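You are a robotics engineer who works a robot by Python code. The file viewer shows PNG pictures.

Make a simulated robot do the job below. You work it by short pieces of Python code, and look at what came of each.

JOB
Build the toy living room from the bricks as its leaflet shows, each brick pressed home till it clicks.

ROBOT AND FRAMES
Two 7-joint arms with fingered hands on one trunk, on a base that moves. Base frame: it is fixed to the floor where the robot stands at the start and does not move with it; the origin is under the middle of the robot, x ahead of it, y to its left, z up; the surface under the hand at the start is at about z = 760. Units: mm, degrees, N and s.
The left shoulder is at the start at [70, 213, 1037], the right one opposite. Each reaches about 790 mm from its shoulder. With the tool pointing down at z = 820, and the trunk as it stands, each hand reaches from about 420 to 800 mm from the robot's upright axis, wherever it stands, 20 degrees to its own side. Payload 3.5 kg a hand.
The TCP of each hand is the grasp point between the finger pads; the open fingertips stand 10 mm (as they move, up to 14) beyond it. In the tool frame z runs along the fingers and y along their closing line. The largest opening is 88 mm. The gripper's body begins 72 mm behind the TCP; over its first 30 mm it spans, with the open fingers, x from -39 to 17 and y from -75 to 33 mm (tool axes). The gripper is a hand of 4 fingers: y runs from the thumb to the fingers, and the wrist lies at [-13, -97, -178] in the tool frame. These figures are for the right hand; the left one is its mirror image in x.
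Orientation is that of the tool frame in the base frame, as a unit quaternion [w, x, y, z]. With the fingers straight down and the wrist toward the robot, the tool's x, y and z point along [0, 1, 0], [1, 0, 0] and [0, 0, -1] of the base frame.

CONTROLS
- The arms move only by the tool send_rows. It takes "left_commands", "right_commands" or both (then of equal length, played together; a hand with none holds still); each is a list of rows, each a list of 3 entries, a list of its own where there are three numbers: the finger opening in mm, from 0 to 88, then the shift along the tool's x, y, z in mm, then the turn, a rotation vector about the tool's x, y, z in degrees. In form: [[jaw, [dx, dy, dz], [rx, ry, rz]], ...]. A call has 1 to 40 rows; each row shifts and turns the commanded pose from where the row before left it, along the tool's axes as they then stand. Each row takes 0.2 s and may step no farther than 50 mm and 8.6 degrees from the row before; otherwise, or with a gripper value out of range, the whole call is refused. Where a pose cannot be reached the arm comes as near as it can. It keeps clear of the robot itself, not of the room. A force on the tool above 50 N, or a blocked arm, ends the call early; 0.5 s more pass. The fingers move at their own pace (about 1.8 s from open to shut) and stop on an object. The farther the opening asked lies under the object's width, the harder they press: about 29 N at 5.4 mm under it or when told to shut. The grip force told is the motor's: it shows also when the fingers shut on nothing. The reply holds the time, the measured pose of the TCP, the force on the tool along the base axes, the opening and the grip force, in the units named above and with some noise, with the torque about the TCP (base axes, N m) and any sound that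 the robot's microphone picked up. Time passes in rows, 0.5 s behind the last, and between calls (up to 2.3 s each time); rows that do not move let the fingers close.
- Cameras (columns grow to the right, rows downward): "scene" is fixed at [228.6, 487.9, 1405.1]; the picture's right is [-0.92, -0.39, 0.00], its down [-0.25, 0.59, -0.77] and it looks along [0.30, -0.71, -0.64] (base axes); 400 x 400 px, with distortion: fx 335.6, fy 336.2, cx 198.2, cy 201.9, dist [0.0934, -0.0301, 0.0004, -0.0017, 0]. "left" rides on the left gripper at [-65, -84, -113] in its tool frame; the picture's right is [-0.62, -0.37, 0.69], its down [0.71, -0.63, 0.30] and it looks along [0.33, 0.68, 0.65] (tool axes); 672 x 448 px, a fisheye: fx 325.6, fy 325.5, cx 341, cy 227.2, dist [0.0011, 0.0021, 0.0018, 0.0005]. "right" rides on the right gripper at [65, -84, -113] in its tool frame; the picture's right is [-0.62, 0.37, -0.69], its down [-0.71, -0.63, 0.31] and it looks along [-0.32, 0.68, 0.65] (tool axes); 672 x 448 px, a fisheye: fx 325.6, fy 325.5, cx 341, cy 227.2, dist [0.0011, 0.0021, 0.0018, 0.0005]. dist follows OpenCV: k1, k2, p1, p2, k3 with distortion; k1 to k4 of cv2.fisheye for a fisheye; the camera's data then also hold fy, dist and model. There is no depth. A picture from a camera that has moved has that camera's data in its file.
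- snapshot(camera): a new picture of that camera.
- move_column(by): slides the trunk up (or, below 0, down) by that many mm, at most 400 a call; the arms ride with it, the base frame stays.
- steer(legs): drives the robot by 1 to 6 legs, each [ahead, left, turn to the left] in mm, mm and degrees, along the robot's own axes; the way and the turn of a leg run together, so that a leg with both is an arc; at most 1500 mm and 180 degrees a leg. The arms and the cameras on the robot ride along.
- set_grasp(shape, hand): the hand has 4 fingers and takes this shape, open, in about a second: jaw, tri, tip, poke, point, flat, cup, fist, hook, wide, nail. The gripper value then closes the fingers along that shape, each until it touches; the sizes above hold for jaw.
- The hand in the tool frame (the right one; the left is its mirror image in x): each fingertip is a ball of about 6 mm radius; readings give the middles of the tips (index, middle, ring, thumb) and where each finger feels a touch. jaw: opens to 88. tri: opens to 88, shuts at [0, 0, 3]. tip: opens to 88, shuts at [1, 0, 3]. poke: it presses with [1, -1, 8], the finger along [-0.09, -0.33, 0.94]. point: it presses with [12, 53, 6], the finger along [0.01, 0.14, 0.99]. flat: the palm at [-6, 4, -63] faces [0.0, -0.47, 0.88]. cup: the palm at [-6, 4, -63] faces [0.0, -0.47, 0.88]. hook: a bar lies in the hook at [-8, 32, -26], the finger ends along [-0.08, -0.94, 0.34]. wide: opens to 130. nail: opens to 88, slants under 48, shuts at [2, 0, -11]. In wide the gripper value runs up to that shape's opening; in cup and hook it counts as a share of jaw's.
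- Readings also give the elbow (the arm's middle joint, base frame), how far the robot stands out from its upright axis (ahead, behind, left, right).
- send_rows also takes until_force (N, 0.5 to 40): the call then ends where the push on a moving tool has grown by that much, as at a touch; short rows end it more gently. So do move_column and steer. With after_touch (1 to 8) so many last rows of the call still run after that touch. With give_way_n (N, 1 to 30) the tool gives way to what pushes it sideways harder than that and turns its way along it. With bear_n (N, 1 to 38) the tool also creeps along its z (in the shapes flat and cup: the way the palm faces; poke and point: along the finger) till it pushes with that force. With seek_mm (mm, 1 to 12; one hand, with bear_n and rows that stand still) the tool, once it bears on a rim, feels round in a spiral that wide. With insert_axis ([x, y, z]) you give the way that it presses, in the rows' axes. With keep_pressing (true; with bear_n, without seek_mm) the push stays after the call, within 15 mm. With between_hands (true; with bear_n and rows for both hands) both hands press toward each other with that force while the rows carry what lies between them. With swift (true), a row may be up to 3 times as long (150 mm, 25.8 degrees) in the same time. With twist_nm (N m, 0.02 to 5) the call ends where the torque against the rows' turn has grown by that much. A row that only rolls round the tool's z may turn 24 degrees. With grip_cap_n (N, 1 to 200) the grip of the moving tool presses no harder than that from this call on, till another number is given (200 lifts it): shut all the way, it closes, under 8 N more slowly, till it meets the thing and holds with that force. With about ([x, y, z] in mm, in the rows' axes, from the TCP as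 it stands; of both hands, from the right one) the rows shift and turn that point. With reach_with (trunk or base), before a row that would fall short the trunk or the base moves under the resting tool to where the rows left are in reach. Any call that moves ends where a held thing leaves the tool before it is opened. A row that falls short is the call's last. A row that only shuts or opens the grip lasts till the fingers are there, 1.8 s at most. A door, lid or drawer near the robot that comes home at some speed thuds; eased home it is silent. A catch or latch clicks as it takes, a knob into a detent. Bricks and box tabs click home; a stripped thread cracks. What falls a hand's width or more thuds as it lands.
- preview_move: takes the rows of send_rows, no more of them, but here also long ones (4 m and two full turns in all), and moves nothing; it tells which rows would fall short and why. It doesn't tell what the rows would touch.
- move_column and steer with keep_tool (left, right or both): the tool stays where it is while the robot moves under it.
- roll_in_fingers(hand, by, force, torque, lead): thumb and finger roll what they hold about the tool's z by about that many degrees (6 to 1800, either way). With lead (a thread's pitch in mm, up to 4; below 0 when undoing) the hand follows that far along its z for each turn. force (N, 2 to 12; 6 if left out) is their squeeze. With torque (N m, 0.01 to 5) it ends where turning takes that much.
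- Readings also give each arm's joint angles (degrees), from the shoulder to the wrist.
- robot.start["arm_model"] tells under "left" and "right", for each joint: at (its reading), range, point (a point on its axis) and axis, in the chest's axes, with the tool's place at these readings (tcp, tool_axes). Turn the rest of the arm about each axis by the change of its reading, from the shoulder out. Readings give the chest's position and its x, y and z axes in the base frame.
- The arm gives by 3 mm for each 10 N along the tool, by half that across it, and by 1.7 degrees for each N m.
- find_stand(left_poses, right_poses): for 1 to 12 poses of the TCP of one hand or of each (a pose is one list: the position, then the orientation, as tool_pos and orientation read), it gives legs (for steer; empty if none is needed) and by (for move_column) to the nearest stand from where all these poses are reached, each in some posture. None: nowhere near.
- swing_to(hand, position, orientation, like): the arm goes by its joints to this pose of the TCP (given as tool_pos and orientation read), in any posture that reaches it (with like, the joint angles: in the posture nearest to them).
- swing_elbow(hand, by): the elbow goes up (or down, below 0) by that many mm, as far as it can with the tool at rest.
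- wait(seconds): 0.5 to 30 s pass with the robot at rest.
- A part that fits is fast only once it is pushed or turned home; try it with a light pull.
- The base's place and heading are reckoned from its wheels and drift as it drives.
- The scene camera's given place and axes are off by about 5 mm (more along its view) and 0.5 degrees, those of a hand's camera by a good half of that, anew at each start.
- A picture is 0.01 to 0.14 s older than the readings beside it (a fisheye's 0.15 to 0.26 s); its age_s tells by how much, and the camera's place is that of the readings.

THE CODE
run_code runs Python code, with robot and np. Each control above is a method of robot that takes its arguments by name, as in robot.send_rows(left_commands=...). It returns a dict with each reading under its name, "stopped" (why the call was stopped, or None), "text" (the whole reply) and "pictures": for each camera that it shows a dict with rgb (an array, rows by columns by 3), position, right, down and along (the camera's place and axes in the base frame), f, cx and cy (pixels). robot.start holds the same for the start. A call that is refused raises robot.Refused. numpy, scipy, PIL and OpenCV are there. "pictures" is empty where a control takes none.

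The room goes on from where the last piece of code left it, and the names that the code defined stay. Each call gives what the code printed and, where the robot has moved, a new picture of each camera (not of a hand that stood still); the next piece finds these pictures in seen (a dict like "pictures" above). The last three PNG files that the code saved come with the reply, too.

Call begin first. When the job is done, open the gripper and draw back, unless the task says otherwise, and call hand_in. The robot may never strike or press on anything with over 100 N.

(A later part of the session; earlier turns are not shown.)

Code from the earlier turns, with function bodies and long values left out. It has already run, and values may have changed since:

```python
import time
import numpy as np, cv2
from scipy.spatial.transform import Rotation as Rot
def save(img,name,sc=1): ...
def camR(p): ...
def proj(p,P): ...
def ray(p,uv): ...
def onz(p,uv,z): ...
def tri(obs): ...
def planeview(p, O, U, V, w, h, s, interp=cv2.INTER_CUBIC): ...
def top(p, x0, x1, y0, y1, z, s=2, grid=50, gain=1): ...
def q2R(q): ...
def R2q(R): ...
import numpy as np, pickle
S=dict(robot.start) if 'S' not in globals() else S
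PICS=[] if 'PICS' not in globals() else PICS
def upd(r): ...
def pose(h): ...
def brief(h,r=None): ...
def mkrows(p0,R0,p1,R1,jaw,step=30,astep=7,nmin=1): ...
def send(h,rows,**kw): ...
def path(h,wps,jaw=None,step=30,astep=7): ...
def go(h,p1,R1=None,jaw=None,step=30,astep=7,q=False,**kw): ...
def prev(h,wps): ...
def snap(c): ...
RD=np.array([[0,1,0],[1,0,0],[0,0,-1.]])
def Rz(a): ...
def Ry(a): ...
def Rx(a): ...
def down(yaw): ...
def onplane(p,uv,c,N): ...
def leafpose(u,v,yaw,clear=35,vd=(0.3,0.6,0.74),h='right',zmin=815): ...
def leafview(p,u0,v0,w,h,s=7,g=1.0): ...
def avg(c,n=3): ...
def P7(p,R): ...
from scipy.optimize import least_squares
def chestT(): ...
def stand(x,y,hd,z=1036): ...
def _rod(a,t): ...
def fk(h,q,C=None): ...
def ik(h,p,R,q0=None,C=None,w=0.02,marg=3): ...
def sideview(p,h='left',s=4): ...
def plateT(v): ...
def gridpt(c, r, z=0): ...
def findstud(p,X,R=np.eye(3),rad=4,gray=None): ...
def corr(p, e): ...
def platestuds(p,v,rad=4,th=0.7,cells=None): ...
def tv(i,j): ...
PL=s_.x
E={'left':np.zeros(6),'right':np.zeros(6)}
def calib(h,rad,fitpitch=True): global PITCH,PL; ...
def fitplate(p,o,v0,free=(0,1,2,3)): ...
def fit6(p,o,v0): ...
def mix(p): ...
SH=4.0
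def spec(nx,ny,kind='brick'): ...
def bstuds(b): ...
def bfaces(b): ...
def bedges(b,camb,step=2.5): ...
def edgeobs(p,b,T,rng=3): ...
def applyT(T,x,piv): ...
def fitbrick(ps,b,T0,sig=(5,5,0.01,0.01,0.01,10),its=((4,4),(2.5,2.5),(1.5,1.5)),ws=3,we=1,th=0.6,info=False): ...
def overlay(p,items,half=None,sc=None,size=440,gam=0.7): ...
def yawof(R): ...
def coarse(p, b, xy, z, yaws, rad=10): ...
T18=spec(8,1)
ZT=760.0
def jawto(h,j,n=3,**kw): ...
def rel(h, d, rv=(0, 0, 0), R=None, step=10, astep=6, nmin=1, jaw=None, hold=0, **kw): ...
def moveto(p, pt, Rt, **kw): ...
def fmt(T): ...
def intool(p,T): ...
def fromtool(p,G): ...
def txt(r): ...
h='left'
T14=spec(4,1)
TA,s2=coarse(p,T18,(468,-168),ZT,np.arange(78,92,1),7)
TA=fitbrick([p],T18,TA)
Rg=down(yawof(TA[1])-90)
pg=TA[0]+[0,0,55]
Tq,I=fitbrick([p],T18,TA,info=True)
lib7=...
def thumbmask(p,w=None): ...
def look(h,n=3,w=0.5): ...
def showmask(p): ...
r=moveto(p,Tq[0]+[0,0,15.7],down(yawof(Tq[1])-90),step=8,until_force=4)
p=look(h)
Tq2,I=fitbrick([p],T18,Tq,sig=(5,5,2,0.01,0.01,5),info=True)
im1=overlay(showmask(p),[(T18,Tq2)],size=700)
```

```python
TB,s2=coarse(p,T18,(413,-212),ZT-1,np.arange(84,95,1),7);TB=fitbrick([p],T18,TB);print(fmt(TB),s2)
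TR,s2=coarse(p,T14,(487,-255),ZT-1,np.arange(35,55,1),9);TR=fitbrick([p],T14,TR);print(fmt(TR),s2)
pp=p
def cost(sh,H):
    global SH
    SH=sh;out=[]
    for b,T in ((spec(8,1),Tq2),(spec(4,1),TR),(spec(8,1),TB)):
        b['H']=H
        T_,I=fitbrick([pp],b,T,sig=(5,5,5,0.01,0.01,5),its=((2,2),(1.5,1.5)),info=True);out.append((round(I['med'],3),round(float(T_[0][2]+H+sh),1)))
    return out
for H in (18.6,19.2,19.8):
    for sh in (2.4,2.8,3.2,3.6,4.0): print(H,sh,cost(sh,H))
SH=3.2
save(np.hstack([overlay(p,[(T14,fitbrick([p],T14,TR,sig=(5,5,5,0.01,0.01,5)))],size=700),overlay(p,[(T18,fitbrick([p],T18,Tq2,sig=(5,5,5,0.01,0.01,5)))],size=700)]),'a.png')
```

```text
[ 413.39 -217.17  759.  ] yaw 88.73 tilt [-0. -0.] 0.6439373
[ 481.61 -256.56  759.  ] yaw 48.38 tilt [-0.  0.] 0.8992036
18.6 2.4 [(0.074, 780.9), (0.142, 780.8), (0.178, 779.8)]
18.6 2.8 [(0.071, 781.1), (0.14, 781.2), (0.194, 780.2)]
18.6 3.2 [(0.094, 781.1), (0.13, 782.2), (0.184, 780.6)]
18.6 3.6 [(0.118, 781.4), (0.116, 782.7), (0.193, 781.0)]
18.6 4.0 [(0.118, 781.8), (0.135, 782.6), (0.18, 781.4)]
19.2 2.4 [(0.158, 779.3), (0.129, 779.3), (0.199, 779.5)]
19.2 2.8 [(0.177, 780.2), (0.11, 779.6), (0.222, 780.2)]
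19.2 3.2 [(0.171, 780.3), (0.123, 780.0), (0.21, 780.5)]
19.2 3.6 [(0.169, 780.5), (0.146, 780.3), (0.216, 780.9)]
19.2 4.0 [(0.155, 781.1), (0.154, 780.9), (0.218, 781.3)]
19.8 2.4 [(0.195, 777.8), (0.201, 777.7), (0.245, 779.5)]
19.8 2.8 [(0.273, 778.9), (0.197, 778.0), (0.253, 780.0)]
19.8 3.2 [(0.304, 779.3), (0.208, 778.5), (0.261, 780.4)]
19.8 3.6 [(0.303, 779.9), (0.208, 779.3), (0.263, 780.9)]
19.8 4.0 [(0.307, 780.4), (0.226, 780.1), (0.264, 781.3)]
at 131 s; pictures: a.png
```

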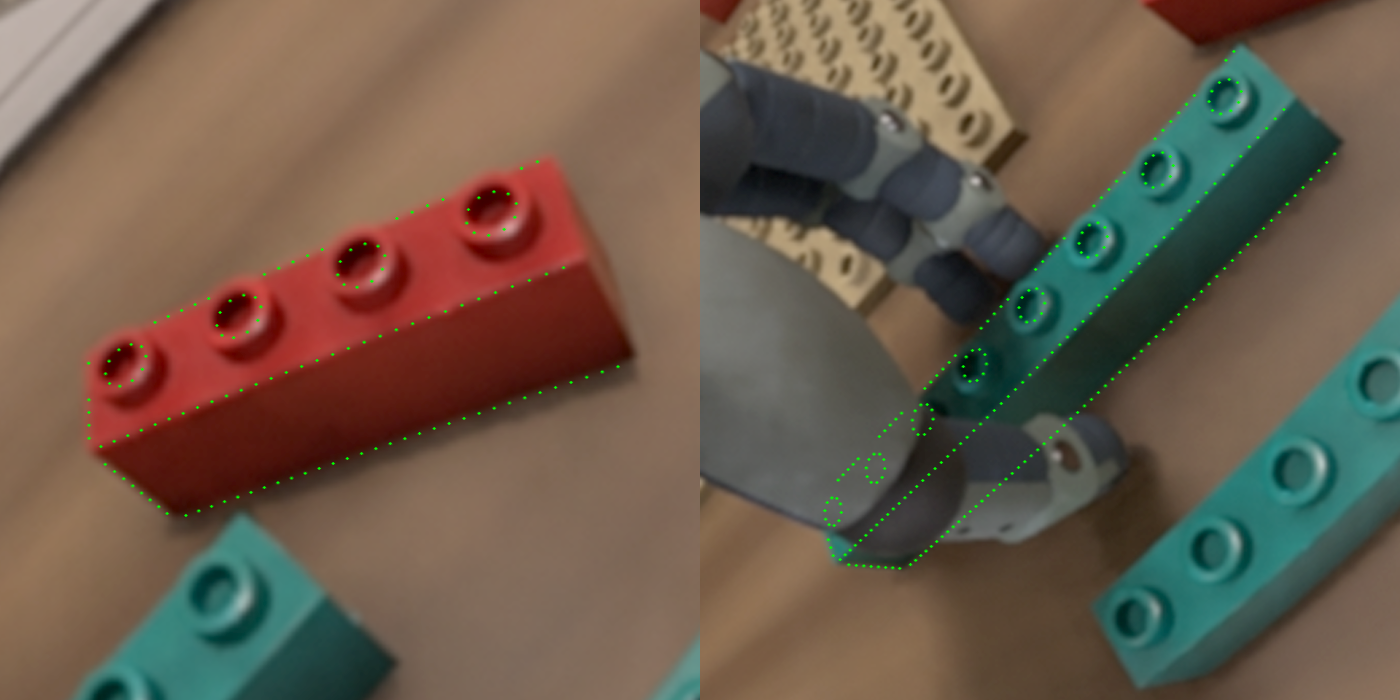

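```python
src=open('lib5.py').read()
src=src.replace("img=p['rgb'].astype(np.float32);prof=0","img=(255*(p['rgb']/255.)**GAM).astype(np.float32);prof=0")
src=src.replace("g=np.linalg.norm(prof[:,6:]-prof[:,:-6],axis=2);","prof=prof/(GAM*np.maximum(prof.mean(1,keepdims=True)/255,0.01)**(1-1/GAM));g=np.linalg.norm(prof[:,6:]-prof[:,:-6],axis=2);")
src=src.replace("BH=19.2; SH=4.0","BH=19.2; SH=3.2; GAM=2.2")
open('lib5.py','w').write(src); exec(src); exec(lib7)
for GAM in (1.0,2.2):
  for H in (18.6,19.2):
    for sh in (2.8,3.2,3.6): print(GAM,H,sh,cost(sh,H))
SH=3.2
```

```text
1.0 18.6 2.8 [(0.071, 781.1), (0.14, 781.2), (0.194, 780.2)]
1.0 18.6 3.2 [(0.094, 781.1), (0.13, 782.2), (0.184, 780.6)]
1.0 18.6 3.6 [(0.118, 781.4), (0.116, 782.7), (0.193, 781.0)]
1.0 19.2 2.8 [(0.177, 780.2), (0.11, 779.6), (0.222, 780.2)]
1.0 19.2 3.2 [(0.171, 780.3), (0.123, 780.0), (0.21, 780.5)]
1.0 19.2 3.6 [(0.169, 780.5), (0.146, 780.3), (0.216, 780.9)]
2.2 18.6 2.8 [(0.214, 781.8), (0.189, 781.5), (0.205, 780.1)]
2.2 18.6 3.2 [(0.256, 781.7), (0.087, 780.2), (0.218, 780.5)]
2.2 18.6 3.6 [(0.286, 782.0), (0.116, 781.0), (0.189, 780.9)]
2.2 19.2 2.8 [(0.141, 780.3), (0.125, 780.8), (0.217, 779.8)]
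2.2 19.2 3.2 [(0.16, 781.0), (0.099, 780.2), (0.227, 780.3)]
2.2 19.2 3.6 [(0.151, 781.4), (0.117, 781.0), (0.234, 780.8)]
at 131 s; pictures: none, as the robot has not moved
```

```python
GAM=1.5;SH=3.2
r=rel(h,[1.3,0,-2.5],until_force=4);brief(h,r)
r=jawto(h,0,1,grip_cap_n=20);brief(h,r);print(r['text'])
p=look(h)
T3,I=fitbrick([p],T18,Tq2,sig=(5,5,3,3,3,5),info=True);print(fmt(T3),I['ns'],I['med'],intool(p,T3)[0],I['sd'])
G=intool(p,T3)
r=rel(h,[0,0,45],step=10);brief(h,r)
p=look(h)
T3,I=fitbrick([p],T18,fromtool(p,G),sig=(2,2,2,3,3,3),info=True);print(fmt(T3),I['ns'],I['med'],intool(p,T3)[0],I['sd'])
G=intool(p,T3)
save(overlay(showmask(p),[(T18,T3)],size=700),'a.png')
```

```text
left t 131.5 pos [ 469.1 -168.1  775.6] F [-0.2, -0.4, -0.5] M [0.01, -0.02, 0.04] w 30.7 g 0.0 stop None
   | left joints allow a turn about the tool's z of: [130.0, 0.0]
left t 133.2 pos [ 469.  -168.1  775.6] F [-0.5, 0.5, -0.5] M [-0.01, 0.0, -0.02] w 10.0 g 19.6 stop None
   | left_touch: [[-8.4, 6.1, 3.5], [8.0, 7.2, 2.4], -, [0.5, -8.8, 2.4]]
   | left joints allow a turn about the tool's z of: [130.0, 0.0]
time_s: 133.2
left_tool_pos: [469.0, -168.1, 775.6]
left_orientation: [0.002, 0.741, 0.671, 0.0]
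left_contact_force: [-0.5, 0.5, -0.5]
left_mean force: [-0.06, 0.07, -0.05]
left_moment: [-0.01, 0.0, -0.02]
left_grip_width: 10.0
left_grasp_force: 19.6
left_shape: tri
left_fingertips: [[-7.7, 8.5, 2.8], [7.4, 9.9, 3.0], [21.1, -5.3, -50.1], [0.4, -12.9, 1.8]]
left_touch: [[-8.4, 6.1, 3.5], [8.0, 7.2, 2.4], -, [0.5, -8.8, 2.4]]
left_joint angles: [103.9, -23.3, 70.0, 73.9, 70.3, 18.0, 2.9]
left_elbow: [325.2, 72.1, 1091.4]
right_tool_pos: [430.2, -378.3, 979.8]
right_orientation: [-0.271, 0.653, 0.652, 0.274]
right_contact_force: [-0.2, 0.6, 0.3]
right_mean force: [-0.07, 0.27, 0.09]
right_moment: [-0.03, 0.01, 0.0]
right_grip_width: 80.7
right_grasp_force: 0.1
right_shape: fist
right_fingertips: [[4.8, -5.1, -47.6], [-8.0, -5.9, -47.9], [-20.6, -7.7, -53.4], [17.2, 13.9, -16.6]]
right_joint angles: [159.7, 31.1, -52.6, 100.2, -69.3, -31.0, 2.7]
right_elbow: [169.7, -385.8, 1256.5]
left joints allow a turn about the tool's z of: [130.0, 0.0]
trunk travel left (down, up): [-600.0, 240.0]
robot x, y, heading: [1.6, 0.5, -0.2]
stands out: [514.0, 265.0, 280.0, 593.0]
chest position: [3.1, -2.0, 1035.3]
chest axes: [[1.0, 0.0, -0.0027], [0.0, 1.0, 0.0024], [0.0027, -0.0024, 1.0]]
[ 467.46 -167.6   760.01] yaw 82.98 tilt [0.67 0.66] [4] 0.08519175799370916 [-0.28 -1.94 15.94] [0.23 0.14 0.3  0.21 0.32 0.14]
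left t 135.2 pos [ 469.6 -166.5  819.6] F [-0.4, 0.9, -0.3] M [0.01, -0.01, 0.02] w 10.0 g 20.0 stop None
   | left_touch: [[-6.3, 7.3, 2.4], [9.3, 5.3, 2.7], -, [0.2, -9.5, 1.3]]
   | left joints allow a turn about the tool's z of: [130.0, 0.0]
[ 468.22 -165.1   803.76] yaw 86.10 tilt [2.76 1.13] [5] 0.09123197834839417 [ 1.23 -1.38 16.56] [0.13 0.06 0.19 0.18 0.26 0.13]
at 136 s; pictures: scene, left, a.png
```

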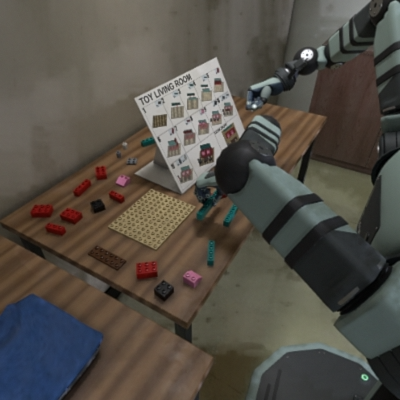

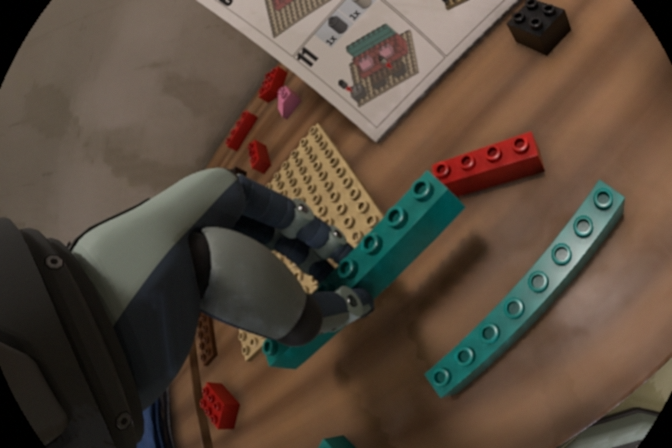

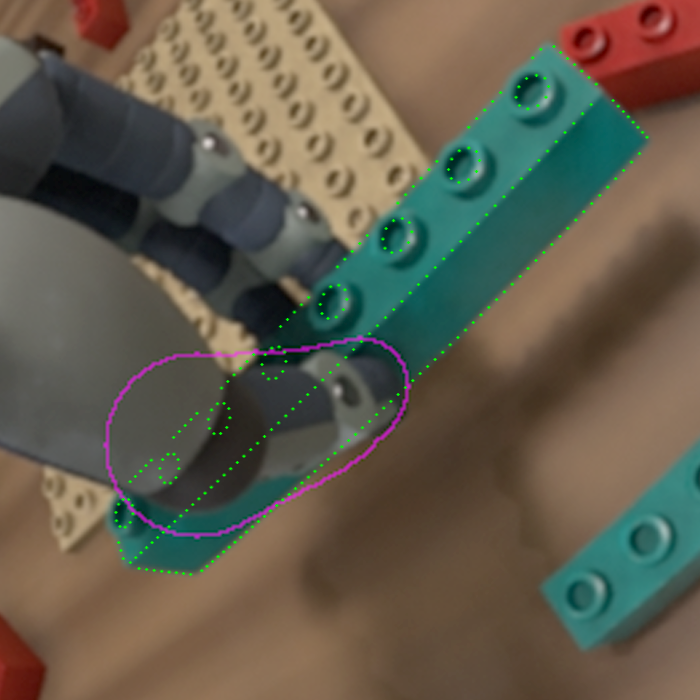

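```python
go(h,[500,-100,880],down(-7),q=True)
go(h,[540,150,880],down(-7))
r=upd(robot.steer(legs=[[20,-250,0]]));brief(h,r);print(S['robot x, y, heading'],S['left_elbow'])
p=look(h)
v=PL.copy()
for rad in (7,4,2):
    o=platestuds(p,v,rad);v,e=fitplate(p,o,v);print(len(o),v,e)
save(top(p,500,730,-230,20,v[2],3,gain=1.2),'a.png')
```

```text
left t 139.5 pos [537.7 150.9 879.2] F [0.1, 0.3, 0.0] M [0.01, 0.02, -0.03] w 9.3 g 20.0 stop None
   | left_touch: [[-6.3, 5.9, 3.5], [8.3, 6.9, 2.9], -, [0.9, -9.1, 1.3]]
   | left joints allow a turn about the tool's z of: [230.0, -100.0]
   err [-2.3  0.9 -0.8] [-0.1 -0.1 -0.4] J [122.5, 37.5, 64.0, 109.6, 59.5, 11.1, -26.8]
left t 142.0 pos [ 557.7 -104.2  880. ] F [0.1, -0.9, -0.3] M [0.0, -0.01, -0.03] w 9.2 g 20.0 stop None
   | left_touch: [[-5.1, 6.8, 3.2], [5.6, 6.4, 2.8], -, [-0.9, -9.1, 2.3]]
[20.7, -256.3, -0.3] [310.7, 117.5, 1161.3]
74 [ 612.71 -110.42  769.24   -7.49] 0.12422395976858525
73 [ 612.71 -110.42  769.22   -7.49] 0.11768211188669397
73 [ 612.72 -110.42  769.22   -7.49] 0.11848203298896465
at 143 s; pictures: scene, right, left, a.png
```

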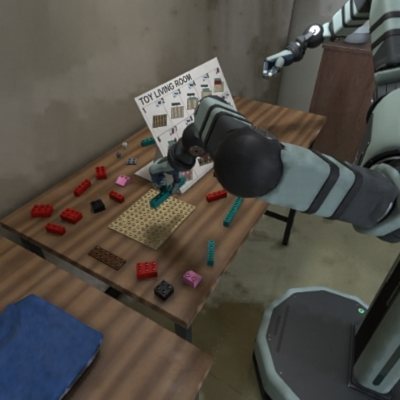

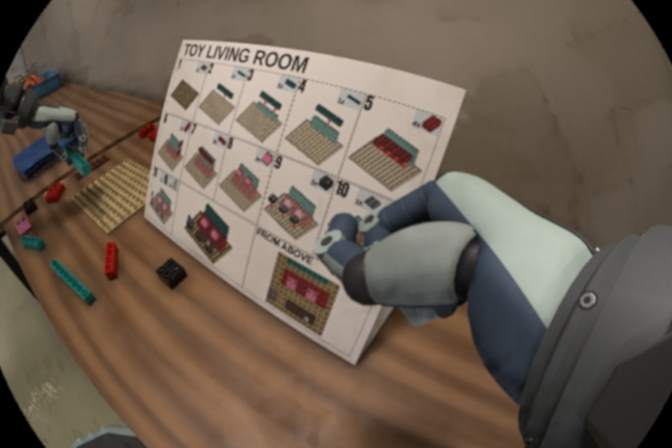

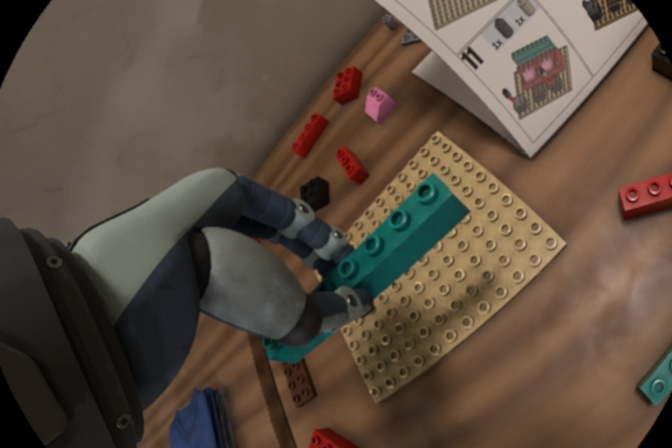

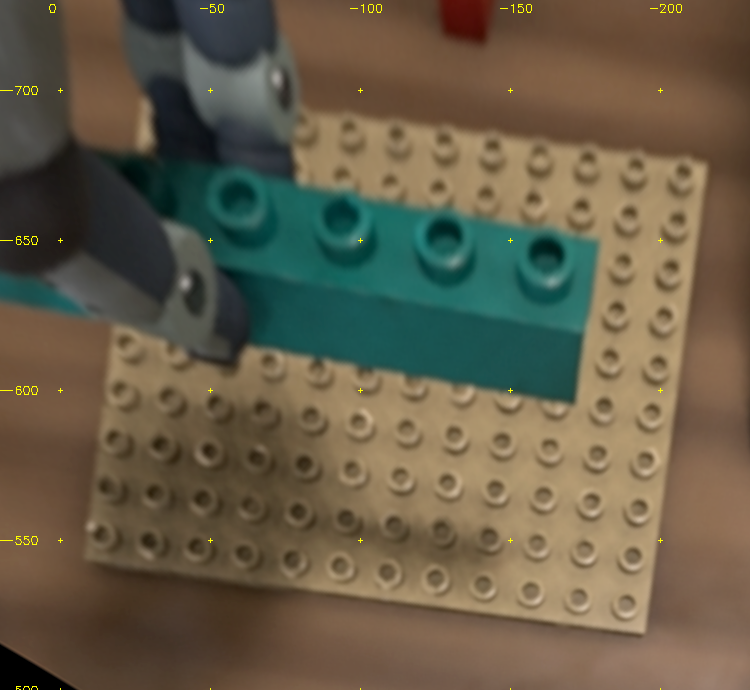

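```python
lib8=r'''
OCC=set() if 'OCC' not in globals() else OCC     # covered plate cells
BUILT=[] if 'BUILT' not in globals() else BUILT  # (spec, pose in plate frame)
def boxmask(p,b,T,m=None,pad=2):
    if m is None: m=np.zeros(p['rgb'].shape[:2],np.uint8)
    V=bfaces(b)[0];V=np.vstack([V,V+[0,0,SH]]);V=np.vstack([V]+[(V[i]+V[j])[None]/2 for i in range(8) for j in range(i)])
    hull=cv2.convexHull(proj(p,V@T[1].T+T[0]).astype(np.int32));cv2.fillPoly(m,[hull],1);cv2.polylines(m,[hull],True,1,2*pad+1);return m
def comp(A,B): return A[0]+A[1]@B[0],A[1]@B[1]
def inv(A): return -A[1].T@A[0],A[1].T
def findplate(p,rads=(4,2),extra=None,q=True):
    global PL
    v=PL.copy()
    for rad in rads:
        m=p['mask'].copy() if p.get('mask') is not None else np.zeros((448,672),np.uint8)
        for b,T in BUILT: boxmask(p,b,comp(plateT(v),T),m)
        if extra: boxmask(p,extra[0],extra[1],m)
        m=cv2.dilate(m,np.ones((9,9),np.uint8))
        o=[a for a in platestuds(p,v,rad,cells=[(c,r) for c in range(12) for r in range(10) if (c,r) not in OCC]) if not m[int(a[2][1]),int(a[2][0])]]
        if len(o)<8: print('few plate studs',len(o)); return plateT(PL),0
        v,e=fitplate(p,o,v)
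    G=np.array([gridpt(c,r) for c,r,_,_ in o]);U=np.array([a[2] for a in o])
    def TT(x): return x[:3],Rx(x[4])@Ry(x[5])@Rz(x[3])
    def f(x):
        t,R=TT(x);return np.r_[(proj(p,G@R.T+t)-U).ravel(),x[4:6]*1.5]
    s=least_squares(f,np.r_[v,0,0],loss='soft_l1',f_scale=0.3)
    if not q: print('plate',len(o),s.x,round(float(np.median(abs(s.fun))),3))
    PL=v;return TT(s.x),len(o)
def slot(c,r,z,yaw): return gridpt(c,r,-SH+z),Rz(yaw)
def errof(Tb,Tp,sl):
    # brick against its slot, in plate axes: shift, rotvec
    B=comp(inv(Tp),Tb);return B[0]-sl[0],np.degrees(Rot.from_matrix(B[1]@sl[1].T).as_rotvec())
class J: pass
def measure(q=False,sig=(2,2,2,3,3,3),w=0.5,its=((3,3),(2,2),(1.5,1.5))):
    p=look(J.h,w=w);Tb,I=fitbrick([p],J.b,fromtool(p,J.G),sig=sig,info=True,its=its);J.G=intool(p,Tb)
    Tp,n=findplate(p,extra=(J.b,Tb));J.p,J.Tb,J.Tp,J.I=p,Tb,Tp,I;J.e=errof(Tb,Tp,J.sl)
    if not q: print('err',J.e[0],J.e[1],'| G',J.G[0],'ns',I['ns'],I['ne'],'med %.2f'%I['med'],'np',n,'PL',PL)
    return J.e
def aim(off,rot=True,step=20,**kw):
    # move so that the held brick comes to its slot plus off (plate axes)
    Tt=comp(J.Tp,(J.sl[0]+np.array(off,float),J.sl[1]))
    if not rot: Tt=(Tt[0],J.Tb[1])
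    pt,Rt=comp(Tt,inv(J.G));r=moveto(J.p,pt,Rt,step=step,**kw)
    if r['stopped'] or 'short' in r['text'] or 'reach' in r['text']: brief(J.h,r)
    return r
def show(name='a.png',size=700,half=None,slotalso=True):
    save(overlay(J.p,[(J.b,J.Tb)]+([(J.b,comp(J.Tp,J.sl))] if slotalso else []),size=size,half=half),name)
'''
open('lib8.py','w').write(lib8); exec(lib8)
PL=v
J.h='left';J.b=T18;J.G=G;J.sl=slot(5.5,0,0,90)
measure()
aim([0,0,40]);measure()
aim([0,0,12]);measure()
show()
print(S['left_joint angles'])
```

```text
err [-128.6    -1.54   96.68] [2.01 0.75 2.09] | G [ 0.26 -1.62 17.04] ns [3] [102] med 0.13 np 66 PL [ 612.74 -110.5   769.21   -7.49]
err [-3.27  0.31 42.5 ] [-1.37  1.05 -0.55] | G [ 0.46 -4.47 14.03] ns [1] [21] med 0.20 np 66 PL [ 611.03 -110.4   770.16   -7.57]
err [ 0.55 -0.37 11.69] [ 0.29 -1.13  0.5 ] | G [ 0.41 -5.1  14.29] ns [3] [50] med 0.24 np 51 PL [ 611.53 -110.84  769.67   -7.47]
[103.5, 22.1, 59.4, 70.8, 40.0, 6.3, -45.7]
at 147 s; pictures: scene, left, a.png
```

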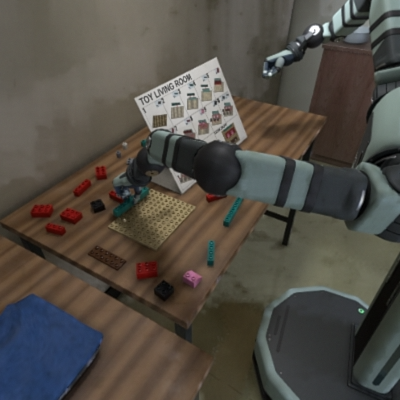

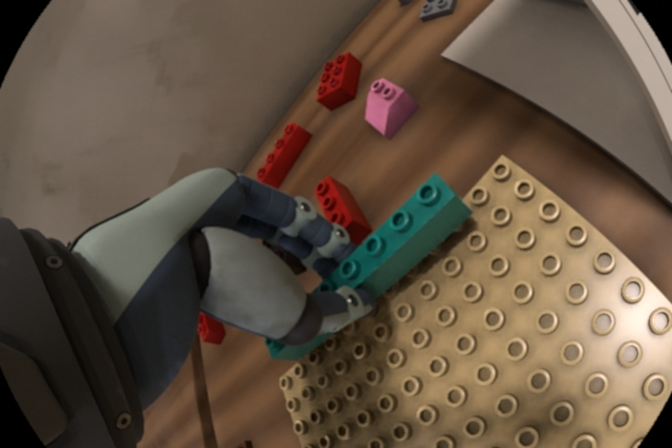

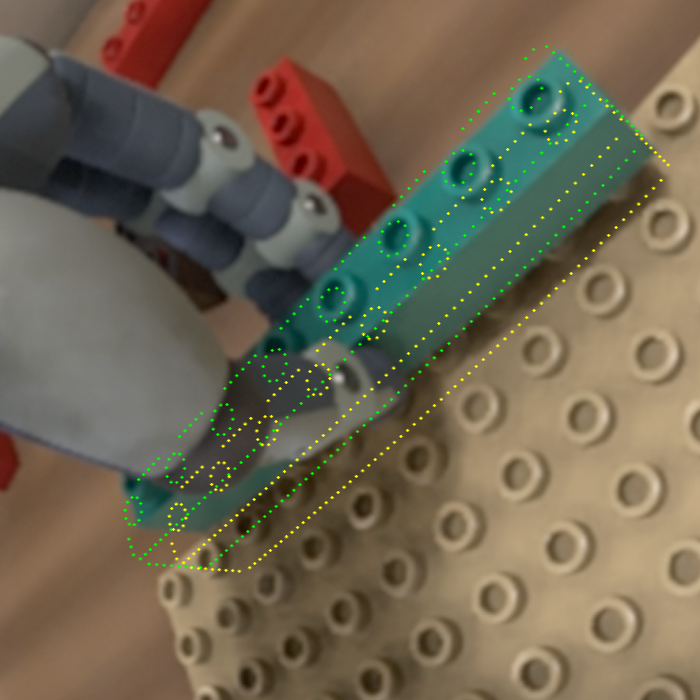

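```python
lib9=r'''
def support(p,b,T):
    e=edgeobs(p,b,T,1.5);s=0
    if e:
        d=((proj(p,np.array([a[0] for a in e])@T[1].T+T[0])-np.array([a[1] for a in e]))*np.array([a[2] for a in e])).sum(1)
        s=float((np.exp(-d**2/(2*0.5**2))*np.array([a[3] for a in e])).sum())
    gray=p['rgb'].astype(np.float32).max(2)
    for X in bstuds(b):
        Y=T[0]+T[1]@X;f=findstud(p,Y,T[1],1.5,gray)
        if f and f[1]>0.5 and not(p.get('mask') is not None and p['mask'][int(f[0][1]),int(f[0][0])]): s+=6*f[1]*np.exp(-((f[2]-Y)**2).sum()/(2*0.5**2))
    return s
_rng=np.random.default_rng(0)
def robustfit(ps,b,T0,sig=(2,2,2,3,3,3),n=12,spread=(1.5,1.5,1,2,2,3)):
    best=None;piv=np.array([0,0,b['H']*0.7]);sp=np.minimum(np.array(spread),np.array(sig))
    for i in range(n):
        T=applyT(T0 if (best is None or i%2) else best[1],_rng.normal(size=6)*sp*(i>0)*(1 if i%2 else 0.5),piv)
        T=fitbrick(ps,b,T,sig=sig,its=((3,5),(2.5,3),(1.5,1.5)),th=0.5)
        s=sum(support(p,b,T) for p in ps)
        if best is None or s>best[0]: best=(s,T)
    # final pass with the prior at T0
    T,I=fitbrick(ps,b,best[1],sig=sig,its=((1.5,1.5),(1.5,1.5)),th=0.5,info=True);I['s']=sum(support(p,b,T) for p in ps)
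    return T,I
def measure(q=False,sig=(2,2,2,3,3,3),w=0.5,n=8):
    p=look(J.h,w=w);Tb,I=robustfit([p],J.b,fromtool(p,J.G),sig=sig,n=n);J.G=intool(p,Tb)
    Tp,n=findplate(p,extra=(J.b,Tb));J.p,J.Tb,J.Tp,J.I=p,Tb,Tp,I;J.e=errof(Tb,Tp,J.sl)
    if not q: print('err',J.e[0],J.e[1],'| G',J.G[0],gang(),'ns',I['ns'],I['ne'],'med %.2f s %.0f'%(I['med'],I['s']),'np',n)
    return J.e
def gang():
    R=RD@J.G[1];k=round(yawof(R)/90)*90;return np.degrees(Rot.from_matrix(R@Rz(-k)).as_rotvec())
'''
open('lib9.py','w').write(lib9); exec(lib9)
J.G=G
t0=time.time();measure(n=20);print(time.time()-t0)
for i in range(3): measure(w=2)
print(S['left_touch'],S['left_fingertips'],S['left_grip_width'])
show()
```

```text
err [ 3.94 -0.42  9.64] [-0.88 -1.6  -5.23] | G [ 0.47 -1.74 16.63] [-0.15  0.55 -3.98] ns [4] [82] med 0.08 s 62 np 52
23.831292152404785
err [-3.5  -1.35 15.77] [-6.62  3.59 -4.54] | G [-0.67 -8.91 10.24] [-5.96  5.71 -3.13] ns [1] [78] med 0.32 s 36 np 52
err [ 3.84 -1.93  9.39] [-0.44 -0.78  0.56] | G [-1.   -1.8  16.88] [0.36 1.36 1.83] ns [4] [103] med 0.13 s 81 np 52
err [ 3.95 -0.38  9.56] [-1.43 -0.32 -4.34] | G [ 0.55 -1.73 16.68] [-0.71  1.82 -3.06] ns [4] [84] med 0.10 s 64 np 53
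[[-6.7, 6.4, 3.4], [7.2, 7.5, 2.8], None, [-0.7, -9.0, 2.5]] [[-6.6, 9.1, 3.0], [6.4, 9.9, 2.8], [21.3, -2.5, -55.2], [0.1, -12.8, 1.9]] 8.2
at 154 s; pictures: scene, a.png
```

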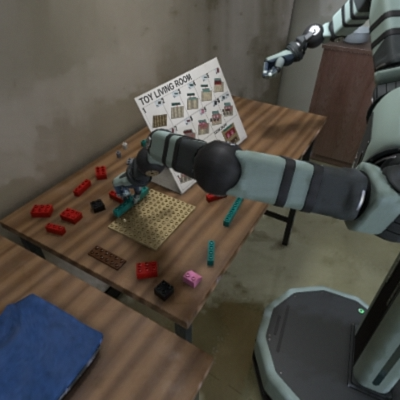

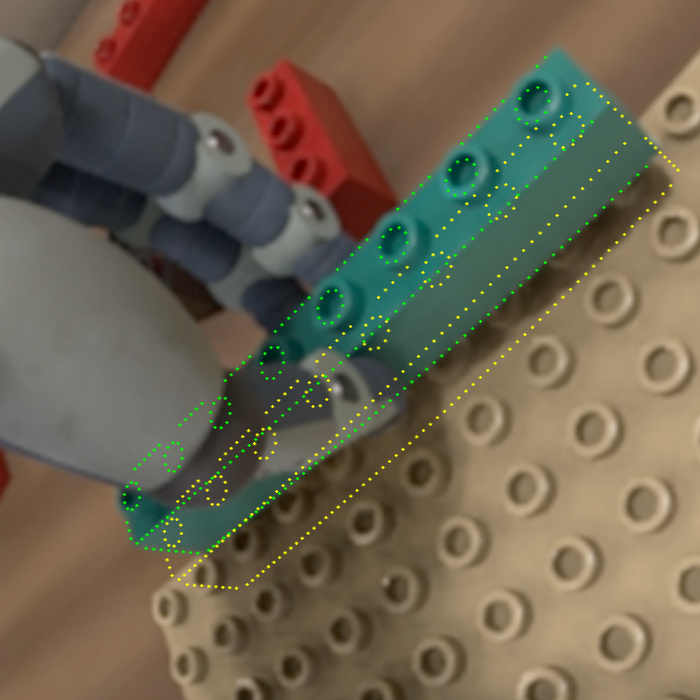

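```python
def series(h,n=8,box=(160,380,250,490)):
    ims=[]
    for i in range(n):
        upd(robot.wait(seconds=0.5));p=snap(h);PICS.pop()
        ims.append(p['rgb'][box[0]:box[1],box[2]:box[3]])
        print(S[h+'_grip_width'],S[h+'_grasp_force'],S[h+'_fingertips'][0],S[h+'_fingertips'][1],S[h+'_fingertips'][3])
    return ims
ims=series(h)
save(np.vstack([np.hstack(ims[:4]),np.hstack(ims[4:])]),'a.png',1.5)
```

```text
8.3 20.0 [-7.7, 8.5, 4.5] [6.4, 9.9, 2.8] [0.1, -12.8, 1.9]
8.5 19.7 [-7.7, 8.5, 4.5] [6.4, 9.9, 2.8] [0.1, -12.8, 1.9]
8.5 19.9 [-7.7, 8.5, 4.5] [6.4, 9.9, 2.8] [0.1, -12.8, 1.9]
8.5 19.9 [-7.7, 8.5, 4.5] [6.4, 9.9, 2.8] [0.1, -12.8, 1.9]
8.5 20.1 [-7.7, 8.5, 4.5] [6.4, 9.9, 2.8] [0.1, -12.8, 1.9]
8.5 20.2 [-7.7, 8.5, 4.5] [6.4, 9.9, 2.8] [0.1, -12.8, 1.9]
8.5 20.6 [-7.7, 8.5, 4.5] [6.4, 9.9, 2.8] [0.1, -12.8, 1.9]
8.9 19.9 [-5.6, 7.9, 4.0] [8.2, 10.1, 3.0] [0.1, -12.8, 1.9]
at 158 s; pictures: scene, a.png
```

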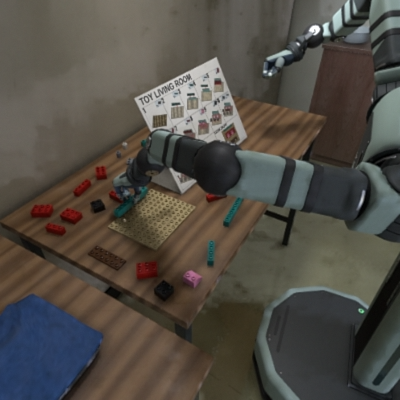

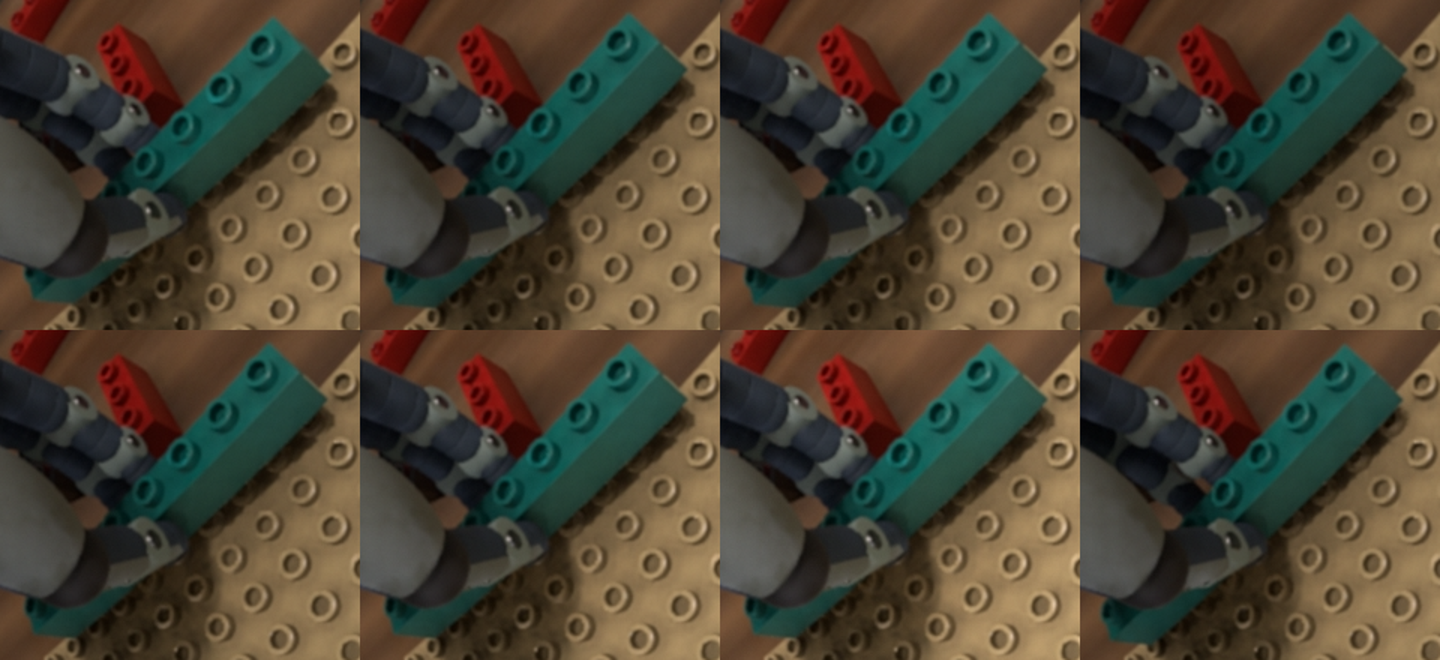

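```python
r=jawto(h,0,5,grip_cap_n=9);brief(h,r)
ims=series(h,12)
save(np.vstack([np.hstack(ims[:4]),np.hstack(ims[4:8]),np.hstack(ims[8:])]),'a.png',1.2)
print([round(float(np.abs(cv2.GaussianBlur(a,(0,0),1.5).astype(int)-cv2.GaussianBlur(b,(0,0),1.5)).mean()),2) for a,b in zip(ims,ims[1:])])
```

```text
left t 159.0 pos [ 688.3 -122.2  793.1] F [0.3, 0.3, 0.4] M [-0.03, -0.04, 0.02] w 9.6 g 8.5 stop None
   | left_touch: [[-8.5, 4.1, 2.7], [7.8, 6.2, 3.0], -, [1.4, -9.2, 2.2]]
   | left joints allow a turn about the tool's z of: [70.0, -50.0]
9.6 8.8 [-7.7, 9.3, 4.3] [8.5, 11.3, 2.8] [1.7, -14.4, 1.7]
9.6 9.0 [-7.7, 9.3, 4.3] [8.5, 11.3, 2.8] [1.7, -14.4, 1.7]
9.6 9.1 [-7.7, 9.3, 4.3] [8.5, 11.3, 2.8] [1.7, -14.4, 1.7]
9.1 8.9 [-7.7, 9.3, 4.3] [8.5, 10.5, 3.2] [-0.7, -14.7, 2.4]
9.0 9.1 [-7.7, 9.3, 4.3] [8.5, 10.5, 3.2] [-0.7, -14.7, 2.4]
8.9 8.6 [-6.8, 9.5, 3.9] [8.5, 10.5, 3.2] [0.3, -14.2, 2.9]
8.9 9.2 [-6.8, 9.5, 3.9] [8.5, 10.5, 3.2] [0.3, -14.2, 2.9]
8.9 8.9 [-6.8, 9.5, 3.9] [8.5, 10.5, 3.2] [0.3, -14.2, 2.9]
8.9 8.9 [-6.8, 9.5, 3.9] [8.5, 10.5, 3.2] [0.3, -14.2, 2.9]
8.9 9.2 [-6.8, 9.5, 3.9] [8.5, 10.5, 3.2] [0.3, -14.2, 2.9]
8.9 8.7 [-6.8, 9.5, 3.9] [8.5, 10.5, 3.2] [0.3, -14.2, 2.9]
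9.3 8.8 [-7.7, 8.9, 2.9] [6.9, 10.0, 3.5] [1.2, -13.0, 3.4]
[0.43, 2.94, 4.36, 4.7, 4.47, 0.77, 0.34, 1.2, 4.7, 2.92, 11.81]
at 165 s; pictures: scene, a.png
```

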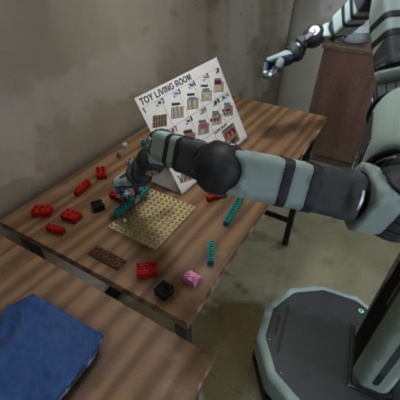

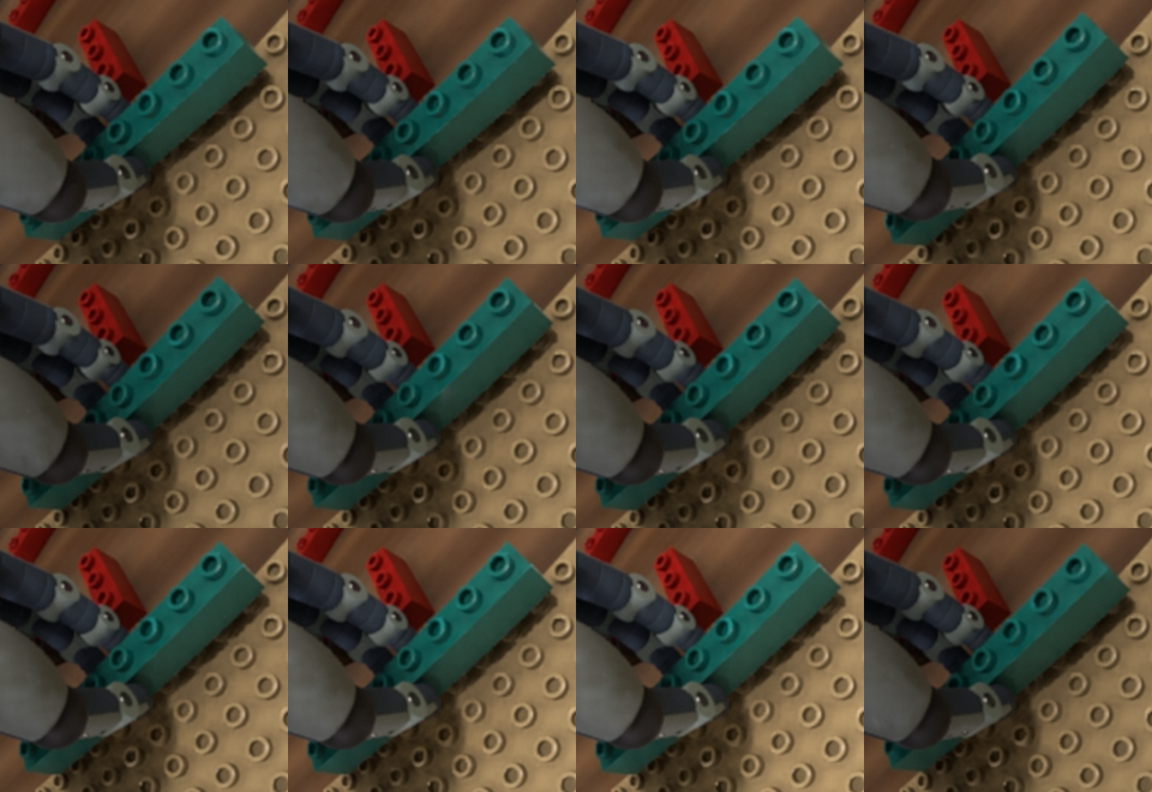

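```python
def tealangle(p):
    im=p['rgb'].astype(float);m=((im[...,1]>im[...,0]*1.25)&(im[...,1]>im[...,2]*0.98)&(im[...,1]>25))
    out=[]
    for (y0,y1,x0,x1) in ((160,270,370,490),(335,375,255,330)):
        ys,xs=np.nonzero(m[y0:y1,x0:x1]);out+=[xs.mean()+x0,ys.mean()+y0]
    return np.array(out)
def track(n,dt=0.5):
    for i in range(n):
        upd(robot.wait(seconds=dt));p=snap(h);PICS.pop()
        print(S['time_s'],S[h+'_grip_width'],S[h+'_grasp_force'],tealangle(p).round(1),S[h+'_fingertips'][3])
r=jawto(h,11,3,grip_cap_n=200);brief(h,r)
track(16)
```

```text
left t 166.2 pos [ 688.3 -122.2  793.1] F [-0.5, 0.7, -0.7] M [0.01, 0.01, -0.01] w 10.6 g 0.0 stop None
   | left_touch: [[-8.1, 4.8, 3.7], [6.6, 5.2, 3.6], -, [0.0, -9.9, 2.1]]
   | left joints allow a turn about the tool's z of: [70.0, -50.0]
166.7 12.6 0.1 [416.6 227.1 292.2 349.4] [0.9, -15.2, 2.1]
167.2 10.9 0.1 [417.2 227.9 293.6 348.7] [1.2, -14.9, 3.4]
167.8 11.7 0.0 [413.6 224.2 298.5 351.3] [0.1, -15.1, 3.3]
168.3 12.9 0.1 [415.  225.3 296.  349.7] [0.4, -15.1, 1.3]
168.8 9.9 0.1 [417.  227.3 293.2 349.1] [2.0, -14.7, 2.7]
169.4 9.3 0.0 [416.  226.4 297.8 347.7] [2.0, -14.7, 2.7]
169.9 13.1 0.1 [414.3 224.5 297.5 350.9] [-0.3, -15.2, 2.2]
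170.4 11.0 0.1 [414.5 225.  296.7 350.6] [0.7, -15.1, 2.2]
170.9 10.8 0.1 [415.2 225.9 298.  348.7] [0.7, -15.1, 2.2]
171.5 11.0 0.0 [416.4 227.  294.2 347.3] [0.7, -15.1, 2.2]
172.0 12.0 0.0 [415.7 226.4 295.3 347.8] [-0.3, -14.3, 2.2]
172.5 11.9 0.0 [417.7 227.3 292.8 350.2] [0.3, -14.1, 2.1]
173.0 11.7 8.3 [414.7 224.7 300.2 348.6] [0.5, -14.9, 2.3]
173.5 10.6 2.2 [413.1 223.3 297.8 350.6] [-0.4, -15.0, 1.8]
174.0 11.1 5.5 [414.5 224.9 297.9 351.4] [0.7, -14.9, 2.0]
174.6 9.8 1.5 [414.5 225.1 298.9 349.6] [1.1, -14.8, 2.8]
at 175 s; pictures: scene
```

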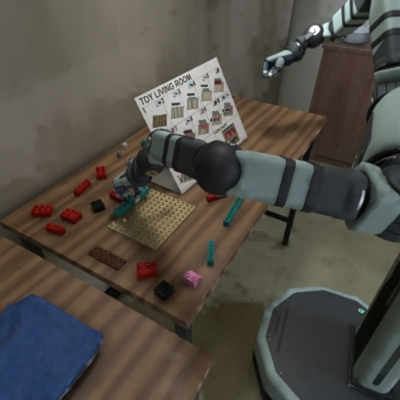

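```python
r=jawto(h,0,3,grip_cap_n=200);brief(h,r)
track(14)
r=jawto(h,0,3,grip_cap_n=4);brief(h,r)
track(14)
```

```text
left t 175.8 pos [ 688.3 -122.2  793.1] F [-0.2, -0.5, -0.7] M [-0.01, 0.01, -0.04] w 6.9 g 29.0 stop None
   | left_touch: [[-8.1, 4.9, 2.7], [7.5, 6.7, 2.5], -, [1.1, -9.1, 2.3]]
   | left joints allow a turn about the tool's z of: [70.0, -50.0]
176.3 6.9 28.6 [415.9 227.6 296.1 347. ] [2.5, -13.3, 1.9]
176.8 7.0 28.7 [415.7 227.1 296.1 347.3] [1.3, -12.4, 2.7]
177.3 7.3 29.1 [409.1 219.4 300.5 353.9] [-0.6, -11.8, 2.5]
177.8 7.5 28.8 [409.1 219.5 300.8 353.9] [-0.2, -11.9, 2.2]
178.3 7.5 29.7 [409.7 220.5 299.8 353.1] [-0.2, -11.9, 2.2]
178.8 7.5 29.0 [409.7 220.5 299.6 353. ] [-0.2, -11.9, 2.2]
code38:6: RuntimeWarning: Mean of empty slice.
  ys,xs=np.nonzero(m[y0:y1,x0:x1]);out+=[xs.mean()+x0,ys.mean()+y0]
numpy/_core/_methods.py:144: RuntimeWarning: invalid value encountered in scalar divide
  ret = ret.dtype.type(ret / rcount)
179.3 6.1 29.1 [421.5 236.4   nan   nan] [6.2, -12.2, 1.3]
179.8 5.9 29.3 [420.5 236.1 272.4 342.1] [4.1, -13.1, 1.1]
180.3 6.1 28.9 [419.7 233.5 296.6 341.1] [2.0, -11.7, 2.3]
180.8 6.2 28.8 [407.9 218.2 301.7 356.1] [-1.9, -13.4, 1.6]
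181.4 6.4 28.8 [408.1 216.8 303.2 356.2] [-1.9, -13.4, 1.6]
181.9 6.6 29.1 [410.2 220.6 300.4 354.2] [-0.9, -13.7, 2.1]
182.4 6.6 29.2 [410.7 221.3 299.3 353.3] [-0.9, -13.7, 2.1]
182.9 6.6 28.9 [415.2 226.5 295.9 348.1] [3.2, -11.9, 1.9]
left t 183.9 pos [ 688.3 -122.2  793.1] F [-0.3, -1.0, 0.8] M [-0.04, 0.01, 0.0] w 8.3 g 5.3 stop None
   | left_touch: [[-6.9, 4.4, 2.9], [7.0, 5.7, 3.7], -, [1.4, -9.8, 3.4]]
   | left joints allow a turn about the tool's z of: [70.0, -50.0]
184.4 8.7 4.3 [414.9 226.2 298.2 350.6] [0.5, -14.9, 3.1]
184.9 9.3 3.7 [414.7 225.6 299.  351.3] [0.5, -15.2, 2.6]
185.4 9.3 4.1 [414.7 225.6 299.  351.3] [0.5, -15.2, 2.6]
185.9 9.3 3.9 [414.7 225.6 298.9 351.2] [0.5, -15.2, 2.6]
186.4 9.3 4.1 [414.7 225.6 298.9 351.2] [0.5, -15.2, 2.6]
186.9 9.3 4.0 [414.7 225.6 298.9 351.3] [0.5, -15.2, 2.6]
187.4 9.3 3.9 [414.7 225.7 298.9 351.3] [0.5, -15.2, 2.6]
187.9 9.3 4.4 [414.7 225.7 299.  351.3] [0.5, -15.2, 2.6]
188.4 9.3 4.4 [414.7 225.6 299.  351.3] [0.5, -15.2, 2.6]
189.0 9.3 4.1 [414.6 225.7 298.9 351.2] [0.5, -15.2, 2.6]
189.5 9.3 3.9 [414.7 225.7 299.  351.2] [0.5, -15.2, 2.6]
190.0 9.3 4.1 [414.7 225.6 299.  351.3] [0.5, -15.2, 2.6]
190.5 9.3 4.3 [414.6 225.6 298.9 351.3] [0.5, -15.2, 2.6]
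191.0 9.3 3.7 [414.7 225.7 298.9 351.3] [0.5, -15.2, 2.6]
at 191 s; pictures: scene
```

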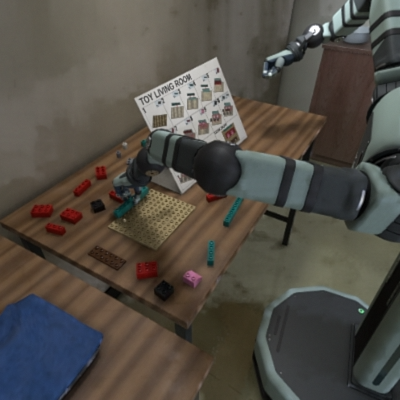

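```python
J.G=(np.array([0,-2,16.7]),J.G[1])
measure(n=8)
aim([0,0,7]);measure(n=3)
aim([0,0,7]);measure(n=3)
show()
```

```text
err [ 2.54 -0.07  8.95] [-3.68  1.47 -3.83] | G [ 0.85 -3.17 17.26] [-2.97  3.59 -2.49] ns [4] [90] med 0.12 s 67 np 51
err [ 0.43 -1.03  7.87] [1.03 0.06 0.47] | G [-0.73 -3.56 16.72] [-2.13  3.48 -1.81] ns [3] [90] med 0.11 s 64 np 49
err [ 0.26 -0.4   5.4 ] [ 1.68 -2.29  5.32] | G [-0.49 -2.56 17.56] [-0.32  1.19  3.08] ns [4] [105] med 0.09 s 79 np 50
at 194 s; pictures: scene, left, a.png
```

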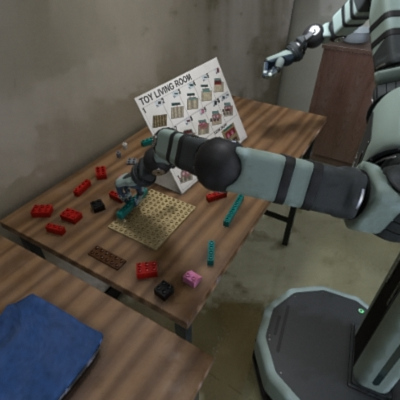

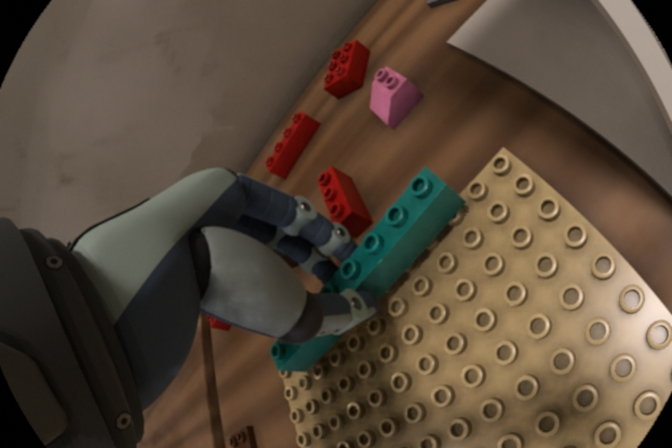

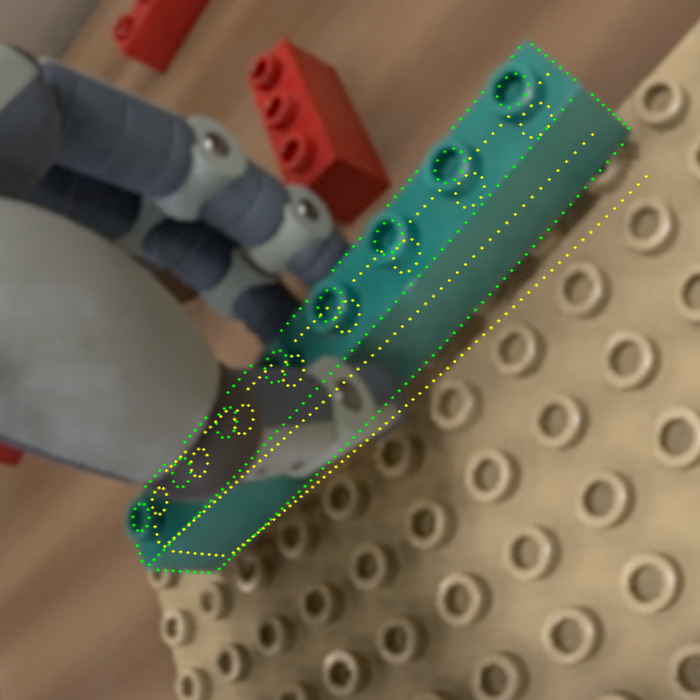

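```python
aim([0,0,8],grip_cap_n=3);measure(n=3)
for i in range(4):
    if np.abs(J.e[1]).max()>0.8 or np.abs(J.e[0][:2]).max()>0.5: aim([0,0,8])
    measure(n=3,w=1)
```

```text
err [-0.57  1.56  7.58] [ 2.13  1.84 -3.14] | G [ 0.72 -3.07 17.53] [1.7  3.25 0.46] ns [3] [104] med 0.12 s 84 np 52
err [-0.31 -1.66  8.29] [-2.75  0.92 -1.69] | G [-0.24 -3.51 17.26] [-1.18  4.12 -1.55] ns [4] [91] med 0.12 s 66 np 52
err [0.05 0.37 7.48] [ 0.09 -0.01 -0.04] | G [-0.27 -3.4  17.38] [-1.06  4.06 -1.49] ns [3] [90] med 0.11 s 65 np 49
err [0.06 0.56 7.55] [ 0.01  0.02 -0.1 ] | G [-0.15 -3.41 17.35] [-1.13  4.09 -1.55] ns [4] [91] med 0.12 s 65 np 49
err [-0.12  0.23  7.8 ] [ 0.01  0.01 -0.1 ] | G [-0.16 -3.42 17.36] [-1.15  4.09 -1.55] ns [4] [91] med 0.10 s 66 np 52
at 201 s; pictures: scene
```

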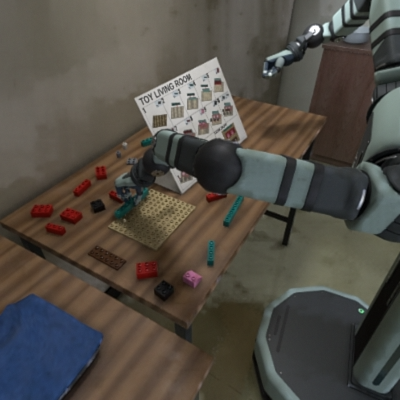

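```python
def lower(d,f=2,step=1.0,**kw):
    r=rel(J.h,-J.Tp[1][:,2]*d,R=J.p['tool'][1],step=step,until_force=f,**kw);brief(J.h,r);return r
r=lower(8,2)
measure(n=3);print(S['left_mean force'])
show()
```

```text
left t 203.4 pos [ 685.6 -121.5  786.4] F [0.2, -1.2, 0.8] M [-0.03, 0.0, 0.01] w 7.1 g 3.2 stop stopped in row 8 (left hand): the force on the tool changed by as much as was asked; the commanded pose now lies on the row's line, as far along as the tool got
   | left_touch: [[-6.9, 5.9, 4.3], [8.2, 5.7, 4.2], -, [0.8, -10.1, 3.2]]
   | left joints allow a turn about the tool's z of: [70.0, -50.0]
   | stopped in row 8 (left hand): the force on the tool changed by as much as was asked; the commanded pose now lies on the row's line, as far along as the tool got
err [-5.13 -2.74  6.76] [-2.73  3.92 -3.15] | G [-2.5  -8.44 12.02] [-3.89  8.04 -4.41] ns [4] [77] med 0.16 s 47 np 48
[0.12, -0.97, 0.8]
at 204 s; pictures: scene, left, a.png
```

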